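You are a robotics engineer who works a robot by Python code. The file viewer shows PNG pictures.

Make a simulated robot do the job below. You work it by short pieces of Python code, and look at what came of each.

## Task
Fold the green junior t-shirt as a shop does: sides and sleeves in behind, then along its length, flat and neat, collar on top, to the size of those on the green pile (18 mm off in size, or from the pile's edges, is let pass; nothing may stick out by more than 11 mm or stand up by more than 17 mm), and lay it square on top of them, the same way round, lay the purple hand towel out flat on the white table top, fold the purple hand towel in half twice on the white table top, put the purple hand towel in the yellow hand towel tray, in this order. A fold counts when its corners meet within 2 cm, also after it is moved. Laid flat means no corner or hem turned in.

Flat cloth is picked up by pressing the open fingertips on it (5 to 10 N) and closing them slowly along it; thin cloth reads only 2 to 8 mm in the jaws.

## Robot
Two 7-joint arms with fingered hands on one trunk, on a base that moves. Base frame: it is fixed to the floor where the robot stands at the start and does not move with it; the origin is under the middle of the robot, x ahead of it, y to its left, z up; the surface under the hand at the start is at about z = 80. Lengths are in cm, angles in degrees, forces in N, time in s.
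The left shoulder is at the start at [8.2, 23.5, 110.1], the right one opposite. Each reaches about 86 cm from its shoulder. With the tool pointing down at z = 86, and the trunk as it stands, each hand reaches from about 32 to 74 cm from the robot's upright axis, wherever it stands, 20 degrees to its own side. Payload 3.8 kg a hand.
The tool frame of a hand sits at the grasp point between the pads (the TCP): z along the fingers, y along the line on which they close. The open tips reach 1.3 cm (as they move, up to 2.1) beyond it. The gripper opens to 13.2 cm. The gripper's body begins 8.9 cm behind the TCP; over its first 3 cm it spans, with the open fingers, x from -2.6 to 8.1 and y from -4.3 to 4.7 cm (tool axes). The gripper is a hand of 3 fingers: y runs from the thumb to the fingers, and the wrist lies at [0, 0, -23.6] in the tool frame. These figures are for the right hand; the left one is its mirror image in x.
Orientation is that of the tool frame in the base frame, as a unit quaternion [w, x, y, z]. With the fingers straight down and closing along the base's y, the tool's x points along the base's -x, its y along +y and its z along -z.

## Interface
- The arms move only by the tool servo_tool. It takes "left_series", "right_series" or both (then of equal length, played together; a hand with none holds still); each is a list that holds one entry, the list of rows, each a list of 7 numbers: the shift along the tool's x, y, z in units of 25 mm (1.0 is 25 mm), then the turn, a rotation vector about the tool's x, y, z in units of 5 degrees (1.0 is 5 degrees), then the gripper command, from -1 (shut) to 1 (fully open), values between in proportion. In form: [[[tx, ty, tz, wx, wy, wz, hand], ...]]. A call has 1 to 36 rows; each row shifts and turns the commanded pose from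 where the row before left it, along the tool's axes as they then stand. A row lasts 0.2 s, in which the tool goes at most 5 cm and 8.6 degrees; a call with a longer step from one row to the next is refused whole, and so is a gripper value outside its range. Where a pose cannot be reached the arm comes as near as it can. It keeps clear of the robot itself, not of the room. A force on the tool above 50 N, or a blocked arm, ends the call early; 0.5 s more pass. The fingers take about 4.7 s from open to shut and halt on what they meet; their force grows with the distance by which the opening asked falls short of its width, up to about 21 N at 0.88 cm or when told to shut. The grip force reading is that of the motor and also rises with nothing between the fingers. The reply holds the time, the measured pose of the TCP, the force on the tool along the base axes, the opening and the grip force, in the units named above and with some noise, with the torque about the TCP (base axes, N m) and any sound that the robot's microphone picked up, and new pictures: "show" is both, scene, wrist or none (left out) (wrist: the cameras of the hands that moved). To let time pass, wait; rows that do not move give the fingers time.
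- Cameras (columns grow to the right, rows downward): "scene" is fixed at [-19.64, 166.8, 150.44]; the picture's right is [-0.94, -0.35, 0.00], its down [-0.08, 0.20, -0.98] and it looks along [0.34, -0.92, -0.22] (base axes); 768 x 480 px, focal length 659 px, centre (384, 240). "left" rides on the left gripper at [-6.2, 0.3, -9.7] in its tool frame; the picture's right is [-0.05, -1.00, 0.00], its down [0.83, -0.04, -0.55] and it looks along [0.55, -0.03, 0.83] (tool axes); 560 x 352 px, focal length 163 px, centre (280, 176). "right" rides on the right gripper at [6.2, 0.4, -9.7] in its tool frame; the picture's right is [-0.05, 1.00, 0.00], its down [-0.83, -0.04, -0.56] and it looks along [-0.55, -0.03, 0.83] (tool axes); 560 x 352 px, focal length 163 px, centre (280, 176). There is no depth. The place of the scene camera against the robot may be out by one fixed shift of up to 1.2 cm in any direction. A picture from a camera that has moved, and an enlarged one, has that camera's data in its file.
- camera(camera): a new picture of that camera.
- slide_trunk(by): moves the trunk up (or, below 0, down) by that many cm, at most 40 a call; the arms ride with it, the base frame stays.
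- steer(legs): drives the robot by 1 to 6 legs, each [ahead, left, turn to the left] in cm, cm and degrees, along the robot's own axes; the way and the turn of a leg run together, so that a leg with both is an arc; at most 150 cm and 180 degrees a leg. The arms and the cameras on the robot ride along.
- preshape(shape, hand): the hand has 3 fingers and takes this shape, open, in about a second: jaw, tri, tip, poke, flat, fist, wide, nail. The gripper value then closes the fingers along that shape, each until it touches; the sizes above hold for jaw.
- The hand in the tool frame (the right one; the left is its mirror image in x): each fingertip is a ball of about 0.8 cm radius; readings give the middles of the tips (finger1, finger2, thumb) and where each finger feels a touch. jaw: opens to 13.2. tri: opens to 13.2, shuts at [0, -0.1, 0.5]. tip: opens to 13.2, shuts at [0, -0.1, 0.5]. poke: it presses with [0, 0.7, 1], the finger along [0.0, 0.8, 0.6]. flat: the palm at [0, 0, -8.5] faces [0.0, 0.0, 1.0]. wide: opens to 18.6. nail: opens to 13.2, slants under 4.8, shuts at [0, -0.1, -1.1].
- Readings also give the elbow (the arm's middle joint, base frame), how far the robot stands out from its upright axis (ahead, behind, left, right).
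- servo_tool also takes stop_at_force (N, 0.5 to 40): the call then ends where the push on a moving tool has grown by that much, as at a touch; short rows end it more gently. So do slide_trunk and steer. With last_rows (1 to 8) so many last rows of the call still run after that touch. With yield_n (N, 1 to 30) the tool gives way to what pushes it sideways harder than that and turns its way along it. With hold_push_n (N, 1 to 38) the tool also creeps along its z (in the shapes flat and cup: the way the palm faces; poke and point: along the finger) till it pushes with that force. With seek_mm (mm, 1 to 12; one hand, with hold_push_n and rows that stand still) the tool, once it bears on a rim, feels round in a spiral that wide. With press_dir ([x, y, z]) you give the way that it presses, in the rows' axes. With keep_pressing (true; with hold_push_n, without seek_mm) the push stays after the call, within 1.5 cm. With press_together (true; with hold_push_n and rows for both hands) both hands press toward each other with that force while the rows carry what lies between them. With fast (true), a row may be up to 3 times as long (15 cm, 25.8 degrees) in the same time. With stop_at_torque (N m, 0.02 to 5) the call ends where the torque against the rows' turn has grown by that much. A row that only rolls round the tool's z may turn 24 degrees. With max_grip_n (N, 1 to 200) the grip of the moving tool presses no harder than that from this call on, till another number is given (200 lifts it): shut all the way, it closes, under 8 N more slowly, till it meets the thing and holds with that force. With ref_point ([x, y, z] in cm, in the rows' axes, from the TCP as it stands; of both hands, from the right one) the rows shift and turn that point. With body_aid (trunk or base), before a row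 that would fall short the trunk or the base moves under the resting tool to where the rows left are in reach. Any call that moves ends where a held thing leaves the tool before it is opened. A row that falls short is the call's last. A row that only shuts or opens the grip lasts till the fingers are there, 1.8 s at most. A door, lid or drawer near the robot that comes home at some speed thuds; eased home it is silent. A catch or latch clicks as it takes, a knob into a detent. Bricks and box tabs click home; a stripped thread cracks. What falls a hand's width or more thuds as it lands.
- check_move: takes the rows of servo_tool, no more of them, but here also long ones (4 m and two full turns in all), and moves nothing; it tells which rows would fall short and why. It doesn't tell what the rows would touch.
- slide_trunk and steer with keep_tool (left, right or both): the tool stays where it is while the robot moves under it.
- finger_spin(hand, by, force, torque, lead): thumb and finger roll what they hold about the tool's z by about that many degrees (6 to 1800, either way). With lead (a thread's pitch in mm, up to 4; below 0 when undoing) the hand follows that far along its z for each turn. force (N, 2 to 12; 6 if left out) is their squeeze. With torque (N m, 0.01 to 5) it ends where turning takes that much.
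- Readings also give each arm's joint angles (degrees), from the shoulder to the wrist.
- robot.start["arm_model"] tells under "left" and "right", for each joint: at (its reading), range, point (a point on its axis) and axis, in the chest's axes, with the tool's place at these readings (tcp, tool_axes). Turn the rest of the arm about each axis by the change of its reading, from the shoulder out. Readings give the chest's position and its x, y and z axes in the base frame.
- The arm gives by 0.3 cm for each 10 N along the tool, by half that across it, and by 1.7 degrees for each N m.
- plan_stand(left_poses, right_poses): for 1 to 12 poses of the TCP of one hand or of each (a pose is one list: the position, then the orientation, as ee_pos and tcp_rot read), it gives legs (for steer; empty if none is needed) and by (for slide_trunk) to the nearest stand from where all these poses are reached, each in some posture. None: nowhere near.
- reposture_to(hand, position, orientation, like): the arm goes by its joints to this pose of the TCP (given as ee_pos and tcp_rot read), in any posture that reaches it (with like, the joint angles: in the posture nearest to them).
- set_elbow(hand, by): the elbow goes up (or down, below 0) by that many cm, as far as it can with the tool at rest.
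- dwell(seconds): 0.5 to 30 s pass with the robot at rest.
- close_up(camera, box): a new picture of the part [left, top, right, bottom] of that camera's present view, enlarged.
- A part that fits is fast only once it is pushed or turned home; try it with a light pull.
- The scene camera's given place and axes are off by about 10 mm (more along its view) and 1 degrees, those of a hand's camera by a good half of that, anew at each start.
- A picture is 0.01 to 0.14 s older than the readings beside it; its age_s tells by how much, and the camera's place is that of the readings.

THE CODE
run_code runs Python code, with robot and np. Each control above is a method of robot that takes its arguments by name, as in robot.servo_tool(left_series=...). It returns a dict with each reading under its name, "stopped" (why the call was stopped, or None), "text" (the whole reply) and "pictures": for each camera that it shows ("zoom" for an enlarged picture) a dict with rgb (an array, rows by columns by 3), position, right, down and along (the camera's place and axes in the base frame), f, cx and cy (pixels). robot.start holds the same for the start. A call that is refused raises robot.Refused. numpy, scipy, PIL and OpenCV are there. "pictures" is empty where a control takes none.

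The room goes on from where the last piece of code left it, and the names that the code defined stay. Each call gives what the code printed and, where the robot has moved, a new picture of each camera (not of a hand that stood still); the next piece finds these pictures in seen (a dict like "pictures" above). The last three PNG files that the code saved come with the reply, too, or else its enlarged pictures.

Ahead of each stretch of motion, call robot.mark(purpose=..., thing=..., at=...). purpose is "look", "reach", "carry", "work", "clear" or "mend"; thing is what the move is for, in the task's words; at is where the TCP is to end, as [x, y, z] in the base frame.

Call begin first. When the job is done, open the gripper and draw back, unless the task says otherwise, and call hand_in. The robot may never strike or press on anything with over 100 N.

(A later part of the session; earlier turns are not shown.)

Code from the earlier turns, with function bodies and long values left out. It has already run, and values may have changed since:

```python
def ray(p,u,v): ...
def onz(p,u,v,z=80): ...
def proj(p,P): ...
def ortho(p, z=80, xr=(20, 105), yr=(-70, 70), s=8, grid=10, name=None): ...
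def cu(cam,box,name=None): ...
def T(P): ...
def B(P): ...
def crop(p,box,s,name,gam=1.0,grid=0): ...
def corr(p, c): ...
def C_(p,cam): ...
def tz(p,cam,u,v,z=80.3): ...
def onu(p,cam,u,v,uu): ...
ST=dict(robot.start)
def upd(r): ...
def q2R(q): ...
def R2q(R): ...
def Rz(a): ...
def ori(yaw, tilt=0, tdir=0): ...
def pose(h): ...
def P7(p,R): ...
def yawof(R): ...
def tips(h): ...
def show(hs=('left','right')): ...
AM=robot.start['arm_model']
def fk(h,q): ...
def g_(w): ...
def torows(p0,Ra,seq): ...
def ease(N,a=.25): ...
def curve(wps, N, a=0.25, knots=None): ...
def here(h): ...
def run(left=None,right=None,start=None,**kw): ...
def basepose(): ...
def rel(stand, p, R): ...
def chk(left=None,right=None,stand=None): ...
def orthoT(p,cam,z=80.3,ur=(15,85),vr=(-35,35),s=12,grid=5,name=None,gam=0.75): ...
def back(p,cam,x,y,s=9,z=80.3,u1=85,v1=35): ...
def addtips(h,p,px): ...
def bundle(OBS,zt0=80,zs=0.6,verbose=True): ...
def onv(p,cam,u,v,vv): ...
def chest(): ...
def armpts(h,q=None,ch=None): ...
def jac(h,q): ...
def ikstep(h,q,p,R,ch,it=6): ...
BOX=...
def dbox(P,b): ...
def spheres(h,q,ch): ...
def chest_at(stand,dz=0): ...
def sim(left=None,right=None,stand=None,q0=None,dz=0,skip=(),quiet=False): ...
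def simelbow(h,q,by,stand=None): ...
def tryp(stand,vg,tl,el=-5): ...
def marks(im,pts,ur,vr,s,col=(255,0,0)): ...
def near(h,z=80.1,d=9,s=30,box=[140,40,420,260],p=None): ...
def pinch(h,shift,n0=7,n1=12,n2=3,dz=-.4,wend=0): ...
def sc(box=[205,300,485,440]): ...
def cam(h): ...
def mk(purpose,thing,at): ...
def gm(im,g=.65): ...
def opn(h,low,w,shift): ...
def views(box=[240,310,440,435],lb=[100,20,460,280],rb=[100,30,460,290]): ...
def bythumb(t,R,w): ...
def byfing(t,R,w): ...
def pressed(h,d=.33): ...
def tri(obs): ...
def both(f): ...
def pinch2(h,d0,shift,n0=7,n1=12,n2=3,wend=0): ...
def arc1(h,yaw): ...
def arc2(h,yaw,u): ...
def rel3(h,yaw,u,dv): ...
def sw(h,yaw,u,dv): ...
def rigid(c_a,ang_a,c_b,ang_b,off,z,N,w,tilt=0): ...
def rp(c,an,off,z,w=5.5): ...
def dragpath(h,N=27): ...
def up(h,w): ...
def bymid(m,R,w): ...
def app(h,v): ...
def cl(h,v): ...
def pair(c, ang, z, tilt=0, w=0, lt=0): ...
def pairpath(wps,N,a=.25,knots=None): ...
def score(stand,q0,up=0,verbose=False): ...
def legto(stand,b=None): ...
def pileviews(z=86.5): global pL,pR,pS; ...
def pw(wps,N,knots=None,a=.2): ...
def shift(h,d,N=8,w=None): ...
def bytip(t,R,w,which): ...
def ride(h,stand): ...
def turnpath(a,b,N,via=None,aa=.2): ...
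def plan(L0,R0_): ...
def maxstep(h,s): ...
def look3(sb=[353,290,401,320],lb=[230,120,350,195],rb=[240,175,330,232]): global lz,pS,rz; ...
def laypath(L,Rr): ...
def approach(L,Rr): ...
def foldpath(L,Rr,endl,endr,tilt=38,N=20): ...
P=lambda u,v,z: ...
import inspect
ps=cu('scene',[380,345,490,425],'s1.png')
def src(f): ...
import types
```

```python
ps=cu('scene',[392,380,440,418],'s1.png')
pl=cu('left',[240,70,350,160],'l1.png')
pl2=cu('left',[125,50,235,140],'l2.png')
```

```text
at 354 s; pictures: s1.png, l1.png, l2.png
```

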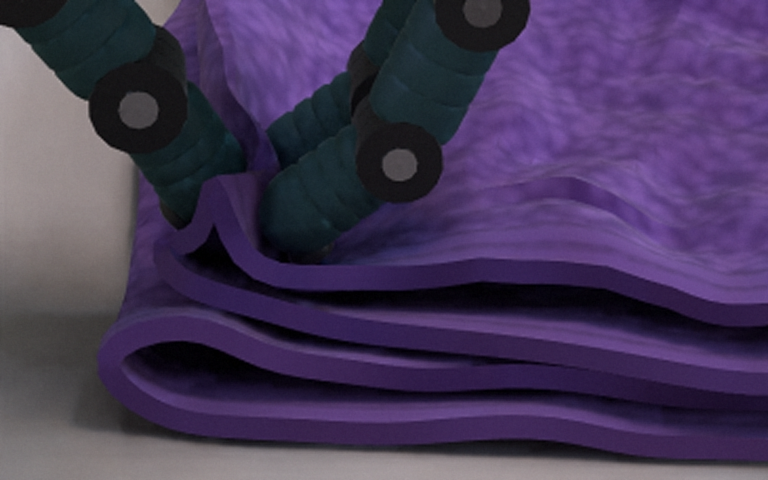

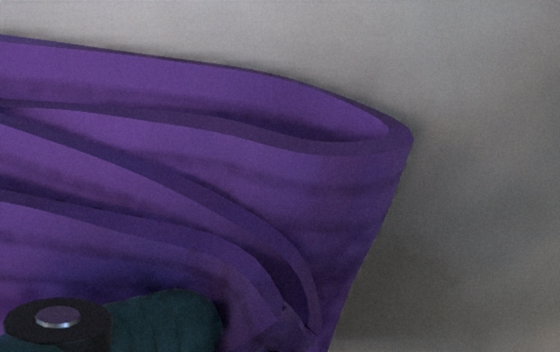

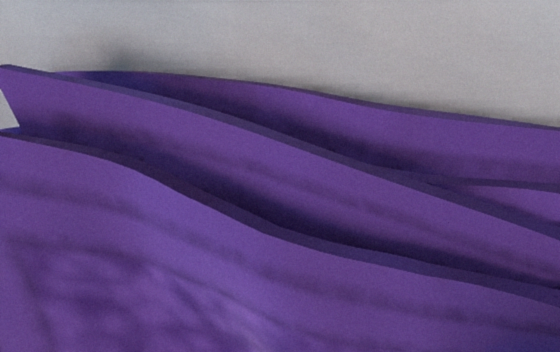

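```python
print('lower tube',tri([('scene',ps,100,365),('left',pl,412,135)]))
print('upper tube outer',tri([('scene',ps,156,258),('left',pl,316,300)]))
print('loop top',tri([('scene',ps,208,180),('left',pl,288,312)]))
```

```text
lower tube (array([37.12, 22.56, 80.96]), [0.21, 0.22])
upper tube outer (array([35.93, 19.68, 81.6 ]), [0.08, 0.08])
loop top (array([35.1 , 20.27, 83.47]), [0.17, 0.17])
at 354 s; pictures: none, as the robot has not moved
```

```python
p,R,w=here('left')
print(p,w)
p1=p+np.array([0.2,0.3,2.2]); p2=p+np.array([0.8,2.4,2.0]); p3=p+np.array([0.9,2.6,0.6])
s=curve([(p,R,w),(p1,R,w),(p2,R,w),(p3,R,w)],12)
print(maxstep('left',s)); sim(left=s)
mk('work','purple hand towel',p3)
r=run(left=s)
show(('left',))
ps=cu('scene',[380,345,490,425],'s1.png')
pl=cu('left',[140,60,420,280],'l1.png')
pr=cu('right',[185,225,305,310],'r1.png')
```

```text
[34.35 18.18 82.86] 0
(np.float64(0.8624933946150923), np.float64(4.1995838820382316e-15))
left ikerr 0.0 q [ 134.   54. -127.   92.  -61.   55.   47.] elb [ 16.3   37.15 123.28] {} 
    qmin [ 134.   52. -127.   92.  -61.   53.   46.] qmax [ 136.   55. -126.   94.  -60.   56.   51.]
  arm-arm (36.1, 0, 'fore', 'wrist')
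left err [-0.01  0.01 -0.01] ang 0.0
t 357.1 stopped None base [-19.05   2.17] -0.1 chest [-15.97   2.2  109.83]
left [35.24 20.79 83.45] yaw 90.1 z [-0.01  0.   -1.  ] w 0.8 gf 9.8 F [ 0.28 -0.1   0.2 ] 
   J [132.7, 55.8, -124.2, 92.3, -63.1, 56.4, 47.8] elb [ 16.36  37.89 122.5 ] tips [[-1.16, 0.91, 0.42], [1.09, 0.87, 0.41], [0.03, -0.92, 0.22]]
at 357 s; pictures: scene, left, s1.png, l1.png, r1.png
```

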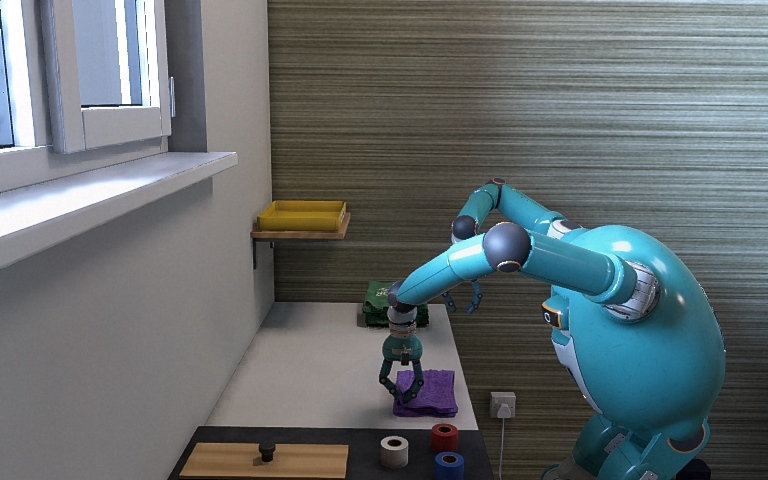

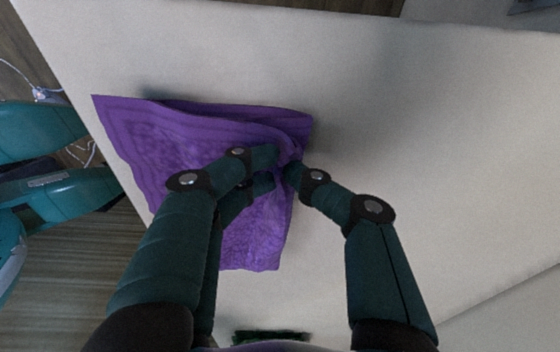

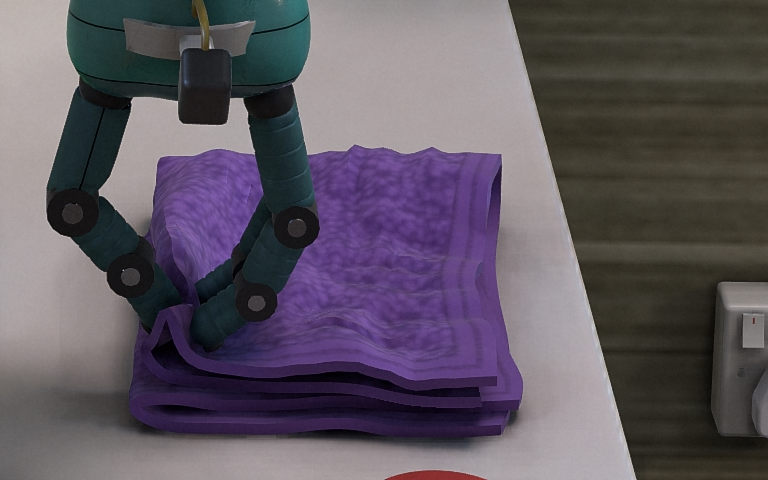

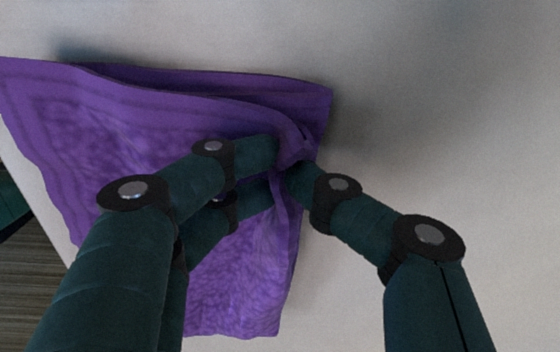

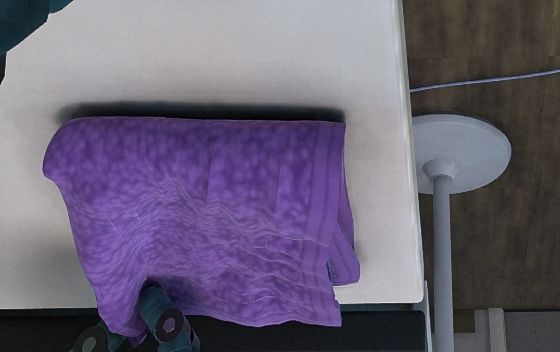

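```python
ps=cu('scene',[390,385,470,425],'s1.png')
pl=cu('left',[80,70,330,190],'l1.png')
pr=cu('right',[235,265,285,305],'r1.png')
```

```text
at 357 s; pictures: s1.png, l1.png, r1.png
```

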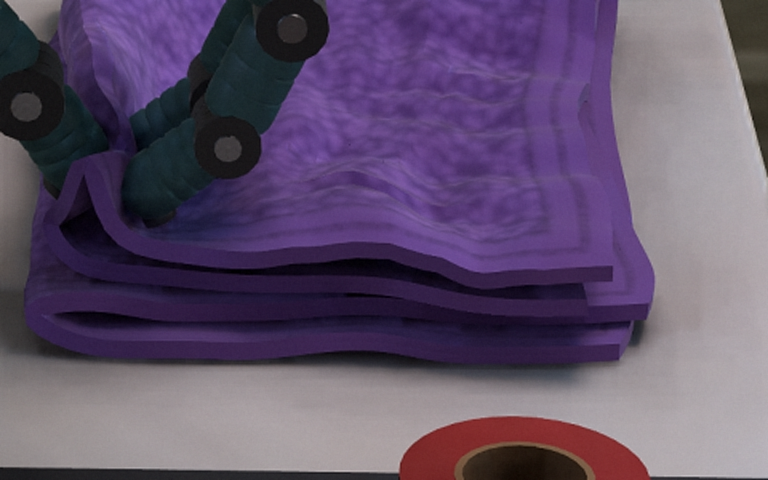

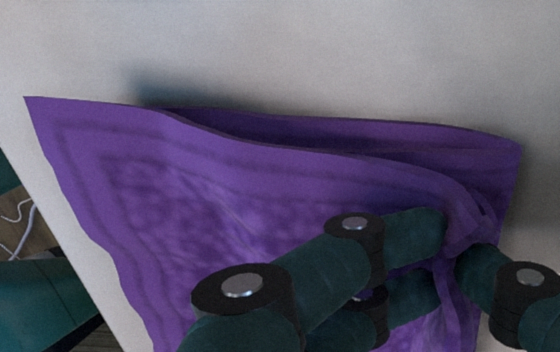

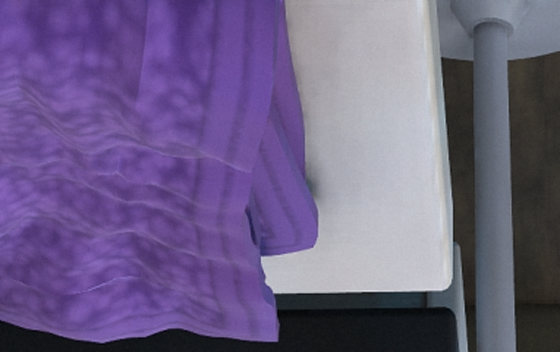

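```python
print('top NR',tri([('scene',ps,612,268),('left',pl,24,97),('right',pr,279,341)]))
print('top NR',tri([('scene',ps,612,268),('left',pl,24,97)]))
print('3rd FL',tri([('scene',ps,647,305),('right',pr,313,248)]))
print('lower tube',tri([('scene',ps,25,315),('left',pl,522,147)]))
print('upper tube',tri([('scene',ps,45,225),('left',pl,494,215)]))
for z in (80.1,80.3): print('NL',z,tz(ps,'scene',620,345,z))
for z in (81.2,81.5,81.8): print('FR',z,tz(ps,'scene',587,300,z))
for z in (80.8,81.1,81.4): print('FL',z,tz(ps,'scene',647,305,z))
```

```text
top NR (array([23.55, 25.11, 82.73]), [0.22, 0.27, 0.27])
top NR (array([23.38, 24.92, 82.46]), [0.01, 0.01])
3rd FL (array([22.49, 23.84, 80.98]), [0.1, 0.11])
lower tube (array([37.31, 24.06, 80.72]), [0.17, 0.18])
upper tube (array([36.66, 22.1 , 82.01]), [0.01, 0.01])
NL 80.1 [23.03 24.15 80.1 ]
NL 80.3 [23.08 24.54 80.3 ]
FR 81.2 [23.84 24.05 81.2 ]
FR 81.5 [23.9  24.64 81.5 ]
FR 81.8 [23.97 25.23 81.8 ]
FL 80.8 [22.34 23.49 80.8 ]
FL 81.1 [22.42 24.08 81.1 ]
FL 81.4 [22.49 24.67 81.4 ]
at 357 s; pictures: none, as the robot has not moved
```

```python
pl=cu('left',[150,90,330,180],'l1.png')
crop(pl,[0,0,pl['rgb'].shape[1],pl['rgb'].shape[0]],2,'l1g.png',gam=0.6,grid=50)
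crop(ps,[0,120,700,400],1.6,'s1g.png',gam=0.6,grid=50)
print(pl['rgb'].shape)
```

```text
(352, 560, 3)
at 357 s; pictures: l1.png, l1g.png, s1g.png
```

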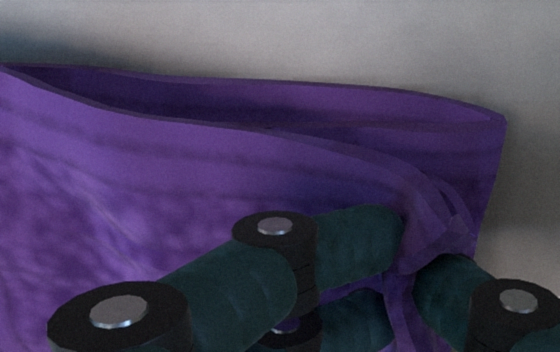

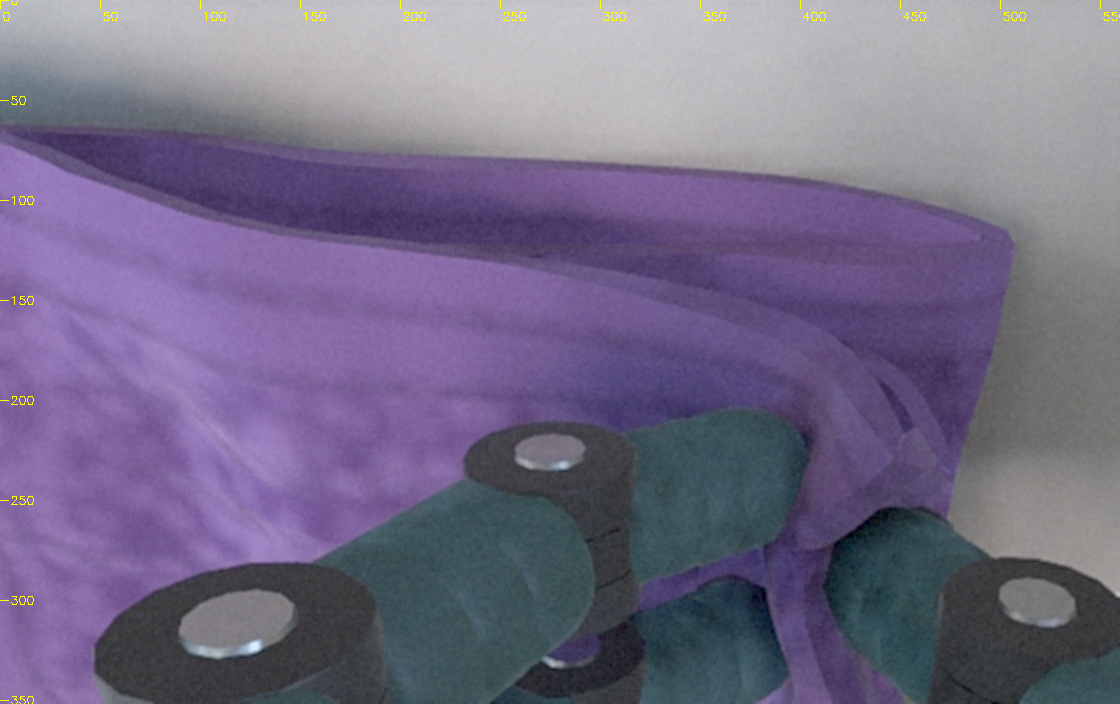

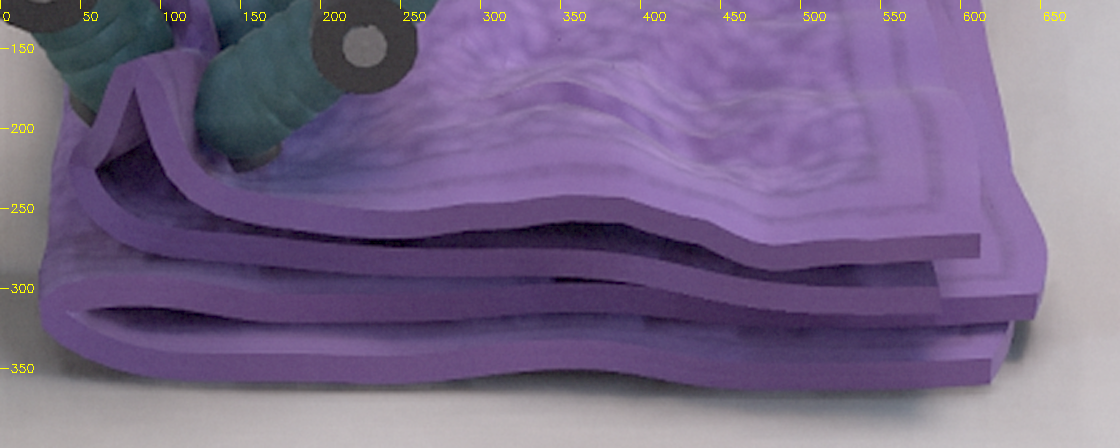

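```python
def match(obsA,polyA,obsB,polyB,n=200):
    # for each vertex of polyA find best point on polyB
    PB=np.array(polyB,float); t=np.linspace(0,len(PB)-1,n)
    xb=np.interp(t,range(len(PB)),PB[:,0]); yb=np.interp(t,range(len(PB)),PB[:,1])
    out=[]
    for a in polyA:
        best=None
        for x,y in zip(xb,yb):
            P,e=tri([(obsA[0],obsA[1],a[0],a[1]),(obsB[0],obsB[1],x,y)])
            if best is None or sum(e)<best[1]: best=(P,sum(e))
        out.append(best); print(a,best[0],round(best[1],2))
    return out
print('top hem')
match(('left',pl),[(0,67),(50,90),(100,107),(150,117),(250,130),(300,138),(350,153),(400,170),(440,200),(455,225)],('scene',ps),[(612,273),(480,280),(400,253),(350,251),(250,260),(180,253),(130,240),(100,200),(84,165)])
print('bottom hem')
match(('left',pl),[(50,64),(150,75),(250,80),(350,86),(420,93),(470,106),(500,120)],('scene',ps),[(620,352),(450,353),(350,341),(250,350),(120,348),(60,335),(30,312)])
print('3rd hem')
match(('left',pl),[(300,127),(350,125),(420,126),(470,125)],('scene',ps),[(647,312),(350,307),(250,313),(180,312),(100,303),(50,305)])
```

```text
top hem
(0, 67) [26.69 24.78 82.14] 0.01
(50, 90) [27.66 24.43 82.3 ] 0.02
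(100, 107) [28.7  24.19 82.44] 0.01
(150, 117) [29.62 24.02 82.35] 0.04
(250, 130) [31.61 23.79 82.02] 0.05
(300, 138) [32.72 23.69 82.04] 0.0
(350, 153) [33.83 23.44 82.09] 0.01
(400, 170) [34.97 23.34 82.7 ] 0.01
(440, 200) [35.77 23.31 84.16] 0.01
(455, 225) [35.95 22.73 83.92] 0.38
bottom hem
(50, 64) [26.35 24.49 80.02] 0.03
(150, 75) [28.8  24.42 80.18] 0.03
(250, 80) [31.2  24.44 80.09] 0.01
(350, 86) [33.62 24.44 80.03] 0.01
(420, 93) [35.34 24.4  80.12] 0.02
(470, 106) [36.57 24.25 80.47] 0.01
(500, 120) [37.15 24.07 80.79] 0.28
3rd hem
(300, 127) [32.43 23.5  80.49] 0.01
(350, 125) [33.68 23.65 80.6 ] 0.01
(420, 126) [35.39 23.81 80.86] 0.02
(470, 125) [36.56 23.9  80.85] 0.04
at 357 s; pictures: none, as the robot has not moved
```

```python
p,R,w=here('left')
seq=[]
for i in range(1,8):
    seq.append((p+np.array([0,0,0.04*i]),R,0.8+(3.4-0.8)*min(1,i/6)))
p1=seq[-1][0]
s2=curve([(p1,R,3.4),(p1+np.array([-0.2,-0.2,3.0]),ori(88),4.0),(np.array([32.5,17.8,89.5]),ori(45),7),(np.array([30.3,15.5,89.5]),ori(0),9.5)],18)
s=seq+s2
print(maxstep('left',s)); sim(left=s)
```

```text
(np.float64(1.4273589625575327), np.float64(7.047535543278186))
left ikerr 0.0 q [ 135.   59. -111.  104.  -69.   66.  -27.] elb [ 15.17  38.89 124.03] {} 
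    qmin [ 133.   56. -124.   92.  -69.   56.  -27.] qmax [ 137.   59. -111.  104.  -62.   66.   48.]
  arm-arm (31.5, 24, 'palm', 'palm')
at 357 s; pictures: none, as the robot has not moved
```

```python
mk('clear','purple hand towel',s[-1][0])
r=run(left=s)
show(('left',))
ps=cu('scene',[380,350,490,425],'s1.png')
pl=cu('left',[130,30,430,280],'l1.png')
pr=cu('right',[185,230,305,315],'r1.png')
```

```text
left err [ 0.01  0.03 -0.04] ang 0.2
t 363.8 stopped None base [-19.05   2.17] -0.1 chest [-16.04   2.22 110.04]
left [30.31 15.53 89.46] yaw 0.1 z [-0. -0. -1.] w 9.36 gf 0.1 F [ 0.41 -0.04  0.  ] 
   J [133.1, 59.2, -109.5, 103.7, -69.5, 66.9, -26.9] elb [ 15.17  39.06 123.81] tips [[-1.18, 5.33, 0.64], [1.24, 5.48, 0.56], [-0.04, -5.62, 0.42]]
at 364 s; pictures: scene, left, s1.png, l1.png, r1.png
```

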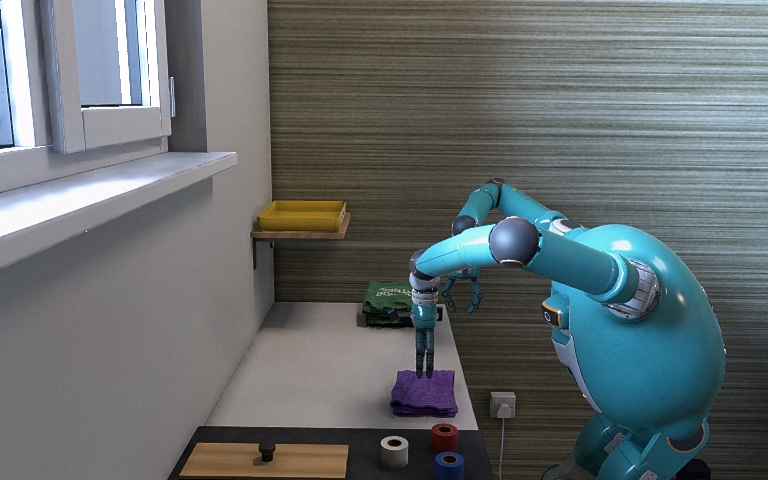

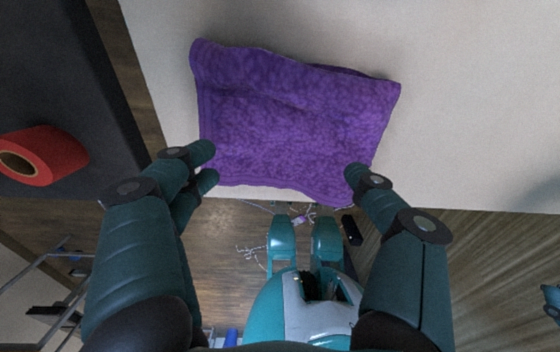

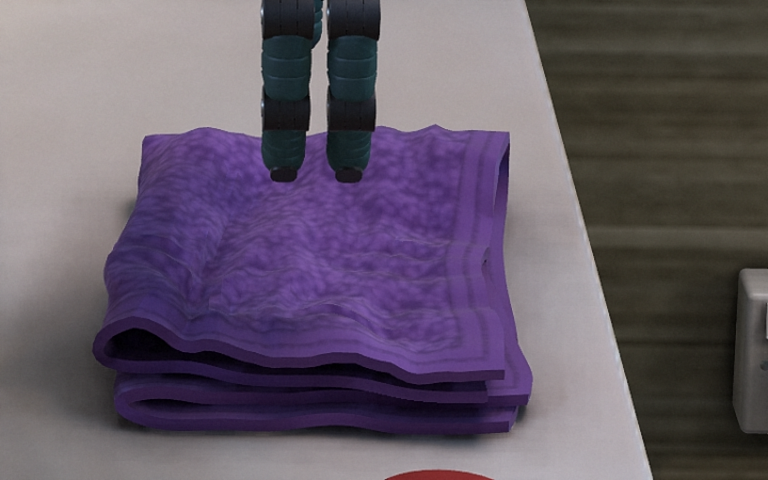

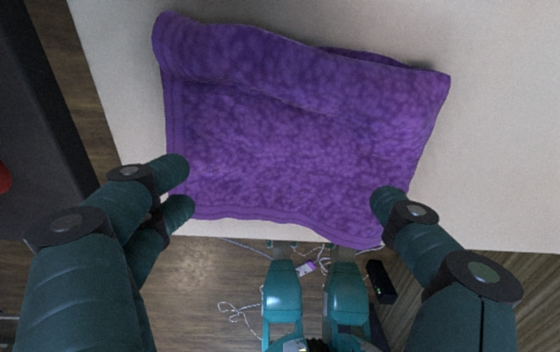

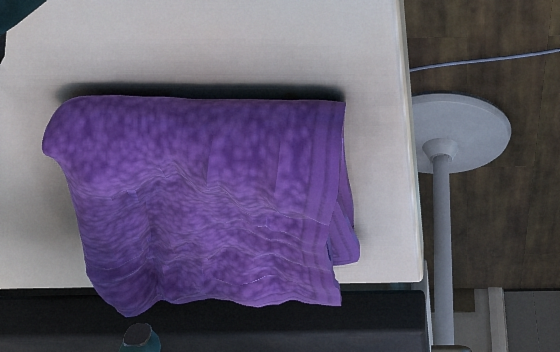

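```python
print('upper tube',tri([('scene',ps,94,345),('left',pl,165,13)]))
print('upper tube top',tri([('scene',ps,135,318),('left',pl,152,45),('right',pr,125,317)]))
print('NR',tri([('scene',ps,505,371),('right',pr,342,306)]))
print('FL',tri([('scene',ps,528,396),('right',pr,358,262)]))
for z in (80.7,80.9): print('lower tube',tz(ps,'scene',113,402,z))
for z in (82.0,82.3,82.6): print('upper tube',tz(ps,'scene',94,347,z))
print('NL',tz(ps,'scene',509,426,80.05))
for z in (81.2,81.4): print('FR',tz(ps,'scene',486,397,z))
print('fold far',tri([('scene',ps,143,138),('left',pl,450,77),('right',pr,44,150)]))
print('fold near',tri([('scene',ps,510,133),('left',pl,380,249)]))
orthoT(pl,'left',z=82.3,ur=(18,44),vr=(0,30),s=28,grid=2,name='o1.png')
```

```text
upper tube (array([37.84, 22.66, 82.16]), [0.03, 0.04])
upper tube top (array([36.48, 23.15, 83.69]), [0.25, 0.24, 0.45])
NR (array([23.52, 25.59, 82.8 ]), [0.1, 0.11])
FL (array([22.46, 23.87, 80.97]), [0.09, 0.1])
lower tube [37.13 24.13 80.7 ]
lower tube [37.13 24.52 80.9 ]
upper tube [37.81 22.5  82.  ]
upper tube [37.81 23.1  82.3 ]
upper tube [37.82 23.71 82.6 ]
NL [23.06 24.35 80.05]
FR [23.92 24.43 81.2 ]
FR [23.97 24.82 81.4 ]
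fold far (array([35.79,  5.17, 82.64]), [0.23, 0.15, 0.22])
fold near (array([21.07,  5.22, 82.96]), [0.19, 0.19])
at 364 s; pictures: o1.png
```

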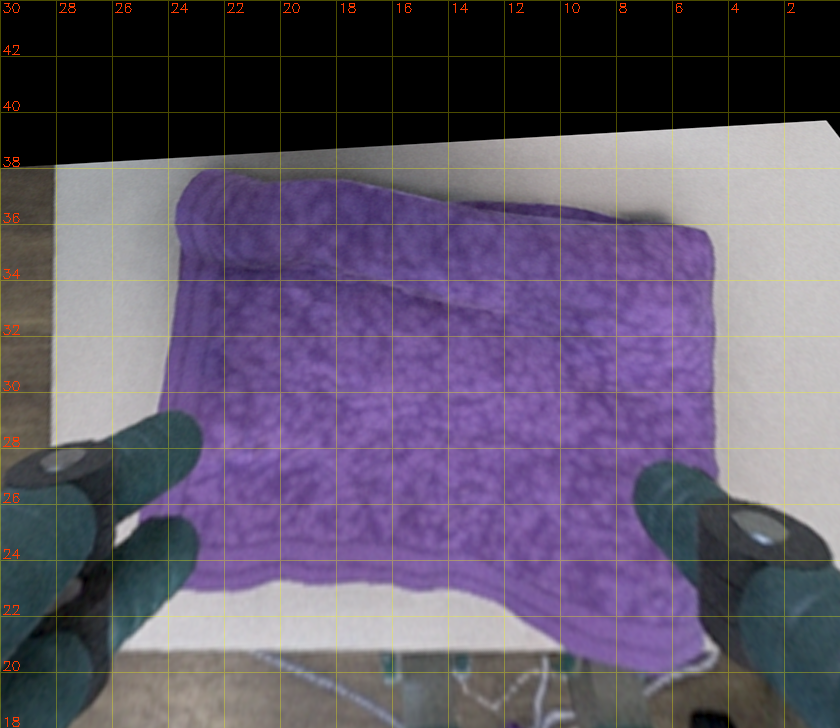

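```python
print(ST.keys())
print(ST['text'] if 'text' in ST else '')
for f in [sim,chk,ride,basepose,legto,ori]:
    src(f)
```

```text
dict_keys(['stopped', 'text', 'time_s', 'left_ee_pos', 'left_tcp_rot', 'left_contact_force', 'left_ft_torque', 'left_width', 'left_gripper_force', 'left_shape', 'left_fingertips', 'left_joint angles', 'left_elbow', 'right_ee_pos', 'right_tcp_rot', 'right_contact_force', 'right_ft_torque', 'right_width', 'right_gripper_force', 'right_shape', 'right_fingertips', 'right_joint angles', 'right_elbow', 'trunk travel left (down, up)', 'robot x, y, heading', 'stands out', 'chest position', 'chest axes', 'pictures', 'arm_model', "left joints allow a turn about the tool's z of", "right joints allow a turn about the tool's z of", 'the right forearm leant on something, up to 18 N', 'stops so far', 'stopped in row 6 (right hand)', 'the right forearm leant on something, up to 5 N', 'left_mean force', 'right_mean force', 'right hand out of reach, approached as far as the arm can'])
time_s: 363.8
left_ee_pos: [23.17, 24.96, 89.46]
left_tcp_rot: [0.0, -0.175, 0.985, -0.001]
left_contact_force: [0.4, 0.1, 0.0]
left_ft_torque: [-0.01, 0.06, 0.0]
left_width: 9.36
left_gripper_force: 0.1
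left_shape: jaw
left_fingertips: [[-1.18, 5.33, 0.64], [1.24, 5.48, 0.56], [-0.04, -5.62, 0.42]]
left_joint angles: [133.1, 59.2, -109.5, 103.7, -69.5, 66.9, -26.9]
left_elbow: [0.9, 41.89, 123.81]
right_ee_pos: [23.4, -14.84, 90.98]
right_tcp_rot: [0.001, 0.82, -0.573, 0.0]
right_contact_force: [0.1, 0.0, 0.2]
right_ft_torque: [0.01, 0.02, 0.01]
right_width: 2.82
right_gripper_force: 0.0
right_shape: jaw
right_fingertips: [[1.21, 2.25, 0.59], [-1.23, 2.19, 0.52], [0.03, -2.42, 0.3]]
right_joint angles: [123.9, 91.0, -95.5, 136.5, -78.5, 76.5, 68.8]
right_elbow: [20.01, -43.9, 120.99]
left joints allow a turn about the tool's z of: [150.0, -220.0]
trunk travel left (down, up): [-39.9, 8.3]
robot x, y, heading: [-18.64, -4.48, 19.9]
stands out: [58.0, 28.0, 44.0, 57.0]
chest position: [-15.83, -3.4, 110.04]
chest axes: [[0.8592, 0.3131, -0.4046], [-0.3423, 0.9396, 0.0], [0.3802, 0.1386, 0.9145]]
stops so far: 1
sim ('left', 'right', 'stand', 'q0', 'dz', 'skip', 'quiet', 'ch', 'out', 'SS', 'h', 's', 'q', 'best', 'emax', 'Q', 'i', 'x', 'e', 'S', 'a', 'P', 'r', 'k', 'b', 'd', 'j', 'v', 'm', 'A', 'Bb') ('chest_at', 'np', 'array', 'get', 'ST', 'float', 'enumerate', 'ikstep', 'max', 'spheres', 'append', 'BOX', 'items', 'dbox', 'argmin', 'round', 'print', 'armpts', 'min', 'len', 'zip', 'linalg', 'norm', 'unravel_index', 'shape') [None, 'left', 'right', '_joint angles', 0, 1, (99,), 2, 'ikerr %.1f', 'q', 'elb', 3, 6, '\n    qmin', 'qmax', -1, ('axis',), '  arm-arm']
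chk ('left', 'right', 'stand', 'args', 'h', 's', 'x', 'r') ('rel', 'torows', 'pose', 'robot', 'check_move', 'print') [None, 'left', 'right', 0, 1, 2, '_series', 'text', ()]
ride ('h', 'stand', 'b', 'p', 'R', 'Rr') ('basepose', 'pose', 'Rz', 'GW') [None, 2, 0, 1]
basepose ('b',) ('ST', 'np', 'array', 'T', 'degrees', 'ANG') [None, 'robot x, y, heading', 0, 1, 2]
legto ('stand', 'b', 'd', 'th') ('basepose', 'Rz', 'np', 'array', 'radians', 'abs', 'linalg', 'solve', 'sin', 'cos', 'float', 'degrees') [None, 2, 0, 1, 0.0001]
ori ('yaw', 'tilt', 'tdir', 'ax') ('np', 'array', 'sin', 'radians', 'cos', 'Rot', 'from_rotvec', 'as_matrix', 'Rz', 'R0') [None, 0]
at 364 s; pictures: none, as the robot has not moved
```

```python
pt=cu('scene',[245,190,360,250],'t1.png')
```

```text
at 364 s; pictures: t1.png
```

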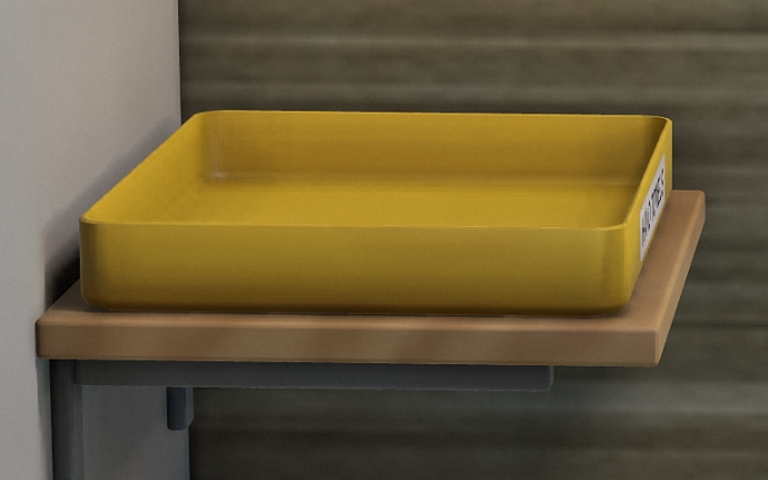

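```python
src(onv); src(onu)
for nm,(x,y) in dict(botL=(110,310),botR=(600,316),shelfR=(656,334),shelfL=(37,324),shelfFar=(705,194)).items(): print(nm,tz(pt,'scene',x,y,111.8))
for v in (-27.6,-28):
    for nm,(x,y) in dict(rimL=(100,223),rimR=(605,229),L=(80,218),R=(634,222)).items(): print(nm,onv(pt,'scene',x,y,v))
for z in (115.3,115.6):
    for nm,(x,y) in dict(farL=(215,111),farR=(655,116),sideL=(140,162),sideR=(655,165)).items(): print(nm,tz(pt,'scene',x,y,z))
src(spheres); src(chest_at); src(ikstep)
```

```text
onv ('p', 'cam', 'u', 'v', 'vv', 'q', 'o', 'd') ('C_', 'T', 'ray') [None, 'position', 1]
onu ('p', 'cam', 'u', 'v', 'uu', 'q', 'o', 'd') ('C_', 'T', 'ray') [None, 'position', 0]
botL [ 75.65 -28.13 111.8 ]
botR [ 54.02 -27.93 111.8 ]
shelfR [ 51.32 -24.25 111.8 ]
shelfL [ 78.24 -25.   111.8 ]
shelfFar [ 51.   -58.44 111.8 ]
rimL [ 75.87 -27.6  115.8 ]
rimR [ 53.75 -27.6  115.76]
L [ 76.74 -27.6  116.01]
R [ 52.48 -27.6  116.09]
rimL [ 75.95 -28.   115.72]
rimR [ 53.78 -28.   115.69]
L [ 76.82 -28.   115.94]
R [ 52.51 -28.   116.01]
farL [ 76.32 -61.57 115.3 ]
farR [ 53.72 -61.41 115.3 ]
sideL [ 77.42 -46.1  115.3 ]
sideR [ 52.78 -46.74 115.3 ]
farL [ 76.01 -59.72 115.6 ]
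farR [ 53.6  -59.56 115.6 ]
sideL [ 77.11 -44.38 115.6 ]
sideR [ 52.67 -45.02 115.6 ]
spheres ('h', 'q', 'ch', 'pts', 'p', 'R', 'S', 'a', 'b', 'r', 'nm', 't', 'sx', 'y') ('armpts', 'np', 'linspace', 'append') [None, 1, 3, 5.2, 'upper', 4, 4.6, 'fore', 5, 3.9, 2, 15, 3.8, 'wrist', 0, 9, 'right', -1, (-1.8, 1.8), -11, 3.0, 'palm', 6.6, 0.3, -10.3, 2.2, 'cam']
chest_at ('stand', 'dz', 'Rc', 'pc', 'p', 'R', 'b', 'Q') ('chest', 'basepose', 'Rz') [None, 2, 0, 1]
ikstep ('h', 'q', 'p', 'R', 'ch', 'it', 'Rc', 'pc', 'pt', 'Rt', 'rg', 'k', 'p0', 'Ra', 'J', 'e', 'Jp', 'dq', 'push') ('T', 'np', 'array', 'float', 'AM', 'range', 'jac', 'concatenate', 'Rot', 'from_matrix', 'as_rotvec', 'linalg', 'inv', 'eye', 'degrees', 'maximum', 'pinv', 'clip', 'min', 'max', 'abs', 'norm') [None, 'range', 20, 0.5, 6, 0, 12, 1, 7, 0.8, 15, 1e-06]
at 364 s; pictures: none, as the robot has not moved
```

```python
sc=cam('scene')
for nm,(x,y) in dict(belly=(549,300),face=(543,310),low=(585,395),waist=(603,415),knee=(573,450),back=(727,350)).items(): print(nm,onv(sc,'scene',x,y,2.2))
print(np.round(ori(90,55,0),2)); print(np.round(ori(0,55,-90),2))
def lay(u=63.5,tl=52,az=-90):
    R=ori(az+90,tl,az)
    return [(np.array([u,-50,132.]),R,0),(np.array([u,-46,123.]),R,0),(np.array([u,-41.3,114.7]),R,0),(np.array([u,-36,120]),R,3)]
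import itertools
pG=np.array([17.2,12,81.4]); RG=ori(90,58,0)
q_grasp=None
```

```text
belly [ -2.4    2.2  100.94]
face [-1.05  2.2  98.26]
low [-13.48   2.2   75.07]
waist [-18.65   2.2   69.43]
knee [-11.49   2.2   59.18]
back [-49.03   2.2   87.99]
[[-0.   -0.57  0.82]
 [-1.    0.    0.  ]
 [-0.   -0.82 -0.57]]
[[-1.    0.    0.  ]
 [-0.    0.57 -0.82]
 [-0.   -0.82 -0.57]]
at 364 s; pictures: none, as the robot has not moved
```

```python
def simq(h,s,stand=None,q0=None,dz=0):
    ch=chest_at(stand if stand is not None else basepose(),dz)
    q=np.array(ST[h+'_joint angles'] if q0 is None else q0,float); Q=[];em=0
    for x in s:
        o=ikstep(h,q,x[0],x[1],ch)
        q,e=o[0],o[1]; Q.append(q.copy()); em=max(em,np.max(np.abs(e)))
    return np.array(Q),em,ch
p,R,w=here('left')
turn=curve([(np.array([29.8,14.6,82.6]),ori(0),8.4),(np.array([30.5,13,82.6]),ori(50),8.4),(np.array([24.6,12,82.6]),ori(90),8.4)],24)
o=sim(left=turn)
print(o)
Q,em,ch=simq('left',turn); print(Q[-1].round(),em,ch)
```

```text
left ikerr 0.0 q [ 137.   49. -123.  114.  -74.   49.   77.] elb [ 16.73  33.98 124.96] {} 
    qmin [ 127.   49. -123.  101.  -76.   49.  -22.] qmax [ 137.   54. -112.  114.  -71.   59.   77.]
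  arm-arm (27.1, 23, 'fore', 'wrist')
{'left': array([ 137.37,   49.38, -122.93,  113.51,  -73.61,   49.45,   77.28])}
[ 137.   49. -123.  114.  -74.   49.   77.] 4.5638593288251335e-12 (array([[ 0.91, -0.  ,  0.4 ],
       [ 0.  ,  1.  ,  0.  ],
       [-0.4 ,  0.  ,  0.91]]), array([-16.04,   2.22, 110.04]))
at 364 s; pictures: none, as the robot has not moved
```

```python
def moved(x,b0,b1,dz=0):
    Rr=Rz(b1[2]-b0[2]); p=Rr@(x[0]-np.array([b0[0],b0[1],0]))+np.array([b1[0],b1[1],dz]); return (p,Rr@x[1],x[2])
b0=basepose(); print(b0)
up=curve([turn[-1],(np.array([24.6,12,88.]),ori(90),6)],6)
q1=simq('left',up,q0=Q[-1])[0][-1]
S1=np.array([-39,2.2,0.])
x1=moved(up[-1],b0,S1)
RG=ori(90,58,0)
app=curve([x1,(np.array([11,12,83.5]),RG,6),(np.array([17.2,12,81.4]),RG,5)],16)
o=sim(left=app,stand=S1,q0={'left':q1},skip=())
q2=o['left']
for azc in (0,-30,-45):
  lift=curve([app[-1],(np.array([22,12,92]),ori(90,58,0),0),(np.array([26,10,112]),ori(90+azc/2,58,azc/2),0),(np.array([24,8,124]),ori(90+azc,55,azc),0)],20)
  print('--- azc',azc); o=sim(left=lift,stand=S1,q0={'left':q2})
```

```text
[-19.05   2.17  -0.1 ]
left ikerr 0.0 q [ 131.   34. -137.  120. -159.   73.  150.] elb [ -0.2   26.82 119.79] {} 
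    qmin [ 131.   32. -137.  115. -159.   46.   75.] qmax [ 149.   53. -120.  135.  -68.   81.  154.]
  arm-arm (26.2, 4, 'fore', 'wrist')
--- azc 0
left ikerr 0.0 q [ 158.   53. -101.   91.  -98.   70.   73.] elb [-10.25  33.81 134.83] {} 
    qmin [ 131.   34. -136.   91. -158.   48.   73.] qmax [ 160.   54. -101.  120.  -98.   72.  149.]
  arm-arm (26.2, 10, 'fore', 'fore')
--- azc -30
left ikerr 0.0 q [ 158.   65. -106.   92.  -77.   45.   34.] elb [-12.19  40.05 133.37] {} 
    qmin [ 131.   34. -136.   92. -158.   36.   34.] qmax [ 161.   65. -106.  120.  -77.   72.  149.]
  arm-arm (26.6, 5, 'fore', 'wrist')
--- azc -45
left ikerr 0.0 q [ 154.   67. -104.   86.  -56.   43.    2.] elb [-11.49  41.33 131.72] {} 
    qmin [ 131.   34. -136.   86. -158.   25.    2.] qmax [ 162.   67. -104.  120.  -56.   72.  149.]
  arm-arm (26.6, 5, 'fore', 'wrist')
at 364 s; pictures: none, as the robot has not moved
```

```python
print([ (j['range']) for j in AM['left']['joints']] if 'joints' in AM['left'] else AM['left'].keys())
azc=-40
lift=curve([app[-1],(np.array([22,12,92]),ori(90,58,0),0),(np.array([26,10,112]),ori(90+azc/2,58,azc/2),0),(np.array([24,8,126]),ori(90+azc,55,azc),0)],20)
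q3=sim(left=lift,stand=S1,q0={'left':q2},quiet=True)['left']
for S2 in [(-2,-4,-35),(-2,-4,-50),(0,-10,-30),(0,-16,-20),(-2,0,-60)]:
    S2=np.array(S2,float)
    x2=moved(lift[-1],S1,S2,8)
    L=lay()
    s=curve([x2]+L,30)
    xr=moved(here('right'),b0,S2,8)
    print('=====',S2,x2[0].round(1),'right',xr[0].round(1))
    sim(left=s,right=[xr]*30,stand=S2,q0={'left':q3},dz=8)
```

```text
dict_keys(['at', 'range', 'point', 'axis', 'slides', 'tcp', 'tool_axes'])
===== [ -2.  -4. -35.] [ 52.9 -35.4 134. ] right [ 13.7 -44.4  99. ]
left ikerr 59.9 q [ 130.  -23.  -77.    2.  -32.  115. -172.] elb [ 17.69 -21.55 119.79] {} 
    qmin [ 113.  -23. -104.    2.  -61.   45. -172.] qmax [156.  66. -77.  85. -32. 115.  11.]
right ikerr 0.0 q [126.  91. -98. 136. -78.  76.  69.] elb [-11.94 -58.12 129.34] {'rwall': (-1.1, 7, 'upper')} 
    qmin [124.  91. -98. 136. -79.  76.  69.] qmax [126.  91. -96. 136. -78.  77.  69.]
  arm-arm (-6.4, 29, 'palm', 'wrist')
===== [ -2.  -4. -50.] [ 42.9 -48.5 134. ] right [  2.7 -47.   99. ]
left ikerr 0.1 q [131.  88. -97.  82. -49.  47. -27.] elb [ 50.85   9.44 130.67] {'shelf': (5.3, 22, 'palm'), 'tray': (1.1, 22, 'palm')} 
    qmin [ 125.   44. -104.   11.  -61.   40.  -41.] qmax [156.  88. -92.  85. -43.  74.  11.]
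right ikerr 0.0 q [126.  91. -98. 136. -78.  76.  69.] elb [-25.61 -53.7  129.34] {'rwall': (3.3, 0, 'upper')} 
    qmin [124.  91. -98. 136. -79.  76.  69.] qmax [126.  91. -96. 136. -78.  77.  69.]
  arm-arm (36.1, 1, 'upper', 'upper')
===== [  0. -10. -30.] [ 57.5 -36.5 134. ] right [ 19.2 -48.8  99. ]
left ikerr 2.3 q [128.  65. -89.  73. -45.  50. -33.] elb [ 48.58   8.24 130.58] {'shelf': (5.3, 21, 'palm'), 'tray': (1.1, 21, 'palm')} 
    qmin [ 124.   32. -104.   23.  -61.   44.  -40.] qmax [156.  66. -86.  85. -42.  67.  11.]
right ikerr 0.0 q [126.  91. -98. 136. -78.  76.  69.] elb [ -5.18 -64.78 129.34] {'rwall': (-5.2, 0, 'upper')} 
    qmin [124.  91. -98. 136. -79.  76.  69.] qmax [126.  91. -96. 136. -78.  77.  69.]
  arm-arm (36.1, 0, 'upper', 'upper')
===== [  0. -16. -20.] [ 61.2 -32.1 134. ] right [ 25.6 -50.9  99. ]
left ikerr 2.6 q [126.  57. -84.  68. -42.  54. -40.] elb [ 45.66   6.14 129.74] {'shelf': (5.3, 22, 'palm'), 'tray': (1.1, 22, 'palm')} 
    qmin [ 123.   22. -104.   12.  -61.   45.  -48.] qmax [156.  66. -82.  85. -40.  73.  11.]
right ikerr 0.0 q [126.  91. -98. 136. -78.  76.  69.] elb [  4.41 -70.85 129.34] {'rwall': (-5.2, 0, 'upper')} 
    qmin [124.  91. -98. 136. -79.  76.  69.] qmax [126.  91. -96. 136. -78.  77.  69.]
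  arm-arm (32.2, 9, 'upper', 'fore')
===== [ -2.   0. -60.] [ 34.5 -51.7 134. ] right [ -4.8 -43.2  99. ]
left ikerr 0.0 q [ 134.   99. -101.   85.  -54.   48.  -23.] elb [ 52.23   9.96 130.07] {'shelf': (5.3, 22, 'palm'), 'tray': (1.1, 22, 'palm')} 
    qmin [ 127.   59. -104.   25.  -61.   39.  -35.] qmax [156.  99. -96.  86. -46.  69.  11.]
right ikerr 0.0 q [126.  91. -98. 136. -78.  76.  69.] elb [-33.88 -44.85 129.34] {} 
    qmin [124.  91. -98. 136. -79.  76.  69.] qmax [126.  91. -96. 136. -78.  77.  69.]
  arm-arm (36.1, 1, 'upper', 'upper')
at 364 s; pictures: none, as the robot has not moved
```

```python
p,R,w=here('left')
tgt=np.array([30.0,14.4,84.6])
s=curve([(p,R,w),(tgt,ori(0),7.0)],8)
s+= [(np.array([30.0,14.4,84.6-0.3*i]),ori(0),7.0) for i in range(1,10)]
print(maxstep('left',s))
mk('reach','purple hand towel',[30,14.4,82.8])
r=run(left=s,stop_at_force=3)
show(('left',))
ps=cu('scene',[380,350,490,425],'s1.png')
pr=cu('right',[185,230,305,315],'r1.png')
```

```text
(np.float64(0.8332093979981126), np.float64(0.03127897603097837))
left err [ 0.06 -0.05  0.8 ] ang 0.2
STOPPED stopped in row 17 (left hand): the force on the tool changed by as much as was asked; the commanded pose now lies on the row's line, as far along as the tool got
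t 368.3 stopped stopped in row 17 (left hand): the force on the tool changed by as much as was asked; the commanded pose now lies on the row's line, as far along as the tool got base [-19.05   2.17] -0.1 chest [-16.05   2.2  110.07]
left [30.06 14.35 82.7 ] yaw 0.1 z [-0. -0. -1.] w 6.98 gf 0.1 F [0.35 0.09 2.5 ] 
   J [127.2, 54.0, -112.4, 102.9, -75.3, 59.6, -22.8] elb [ 17.29  37.23 120.7 ] tips [[-1.21, 4.31, 0.56], [1.23, 4.29, 0.52], [-0.02, -4.38, 0.41]]
at 368 s; pictures: scene, left, s1.png, r1.png
```

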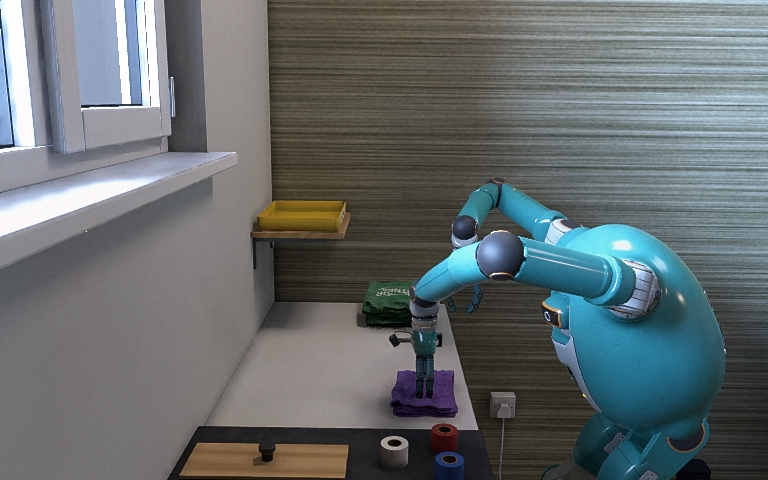

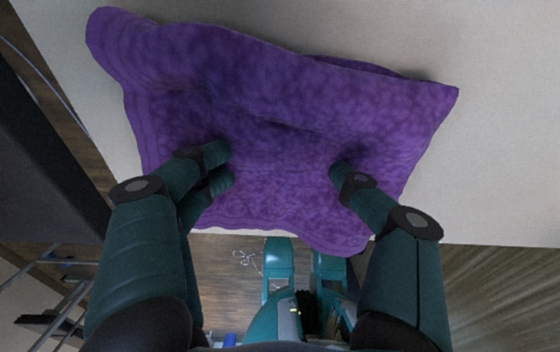

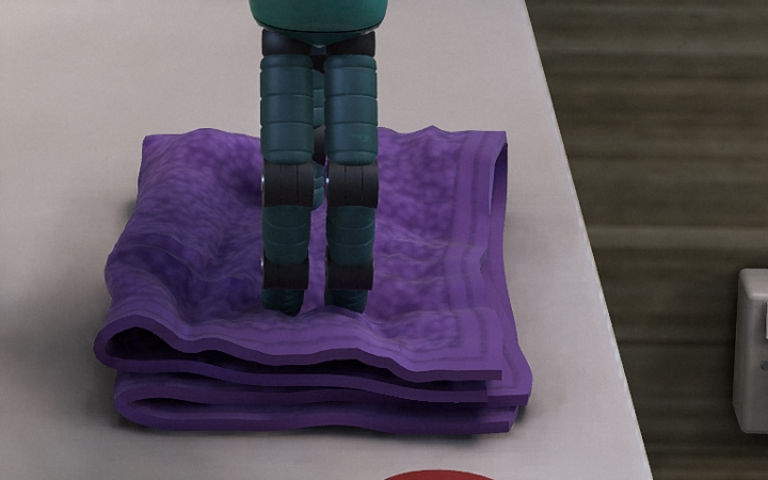

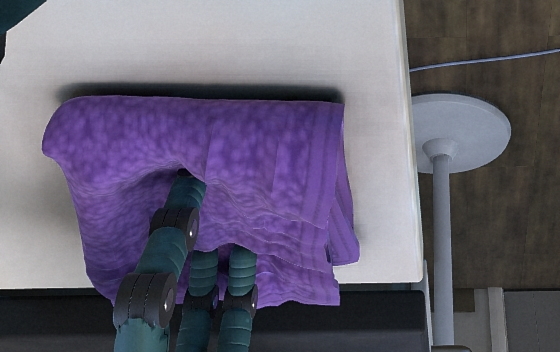

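```python
print(T(ST['left_ft_torque']),ST['left_ft_torque'],ST['text'][-600:])
```

```text
[0.05 0.06 0.  ] [0.03, 0.07, 0.0] ]]
right_joint angles: [123.8, 91.0, -95.5, 136.5, -78.5, 76.5, 68.8]
right_elbow: [20.01, -43.9, 120.99]
left joints allow a turn about the tool's z of: [150.0, -210.0]
trunk travel left (down, up): [-40.0, 8.2]
robot x, y, heading: [-18.64, -4.48, 19.9]
stands out: [58.0, 28.0, 42.0, 57.0]
chest position: [-15.84, -3.42, 110.07]
chest axes: [[0.8595, 0.3132, -0.4039], [-0.3423, 0.9396, 0.0], [0.3795, 0.1383, 0.9148]]
stops so far: 1
stopped in row 17 (left hand): the force on the tool changed by as much as was asked; the commanded pose now lies on the row's line, as far along as the tool got
at 368 s; pictures: none, as the robot has not moved
```

```python
p,R,w=here('left')
s=curve([(p,R,w),(np.array([30.0,13.6,p[2]]),ori(45),w),(np.array([29.0,13.0,p[2]]),ori(90),w)],26)
print(maxstep('left',s)); sim(left=s)
mk('carry','purple hand towel',s[-1][0])
r=run(left=s,hold_push_n=3.5)
show(('left',))
ps=cu('scene',[380,350,490,425],'s1.png')
pr=cu('right',[185,230,305,315],'r1.png')
```

```text
(np.float64(0.1446388574013801), np.float64(4.598697450058945))
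left ikerr 0.0 q [ 134.   50. -122.  104.  -70.   52.   68.] elb [ 17.19  34.36 123.65] {} 
    qmin [ 127.   50. -122.  102.  -75.   52.  -23.] qmax [ 134.   54. -112.  104.  -70.   60.   68.]
  arm-arm (29.3, 24, 'fore', 'wrist')
left err [-0.01  0.02 -0.1 ] ang 0.5
t 373.9 stopped None base [-19.05   2.17] -0.1 chest [-16.06   2.22 110.07]
left [28.99 13.02 82.6 ] yaw 89.5 z [ 0.  0. -1.] w 7.01 gf 0.0 F [0.33 0.62 3.4 ] 
   J [132.1, 50.6, -118.3, 104.4, -72.3, 55.0, 68.5] elb [ 17.34  35.07 122.58] tips [[-1.21, 4.31, 0.56], [1.23, 4.29, 0.52], [-0.02, -4.38, 0.41]]
at 374 s; pictures: scene, left, s1.png, r1.png
```

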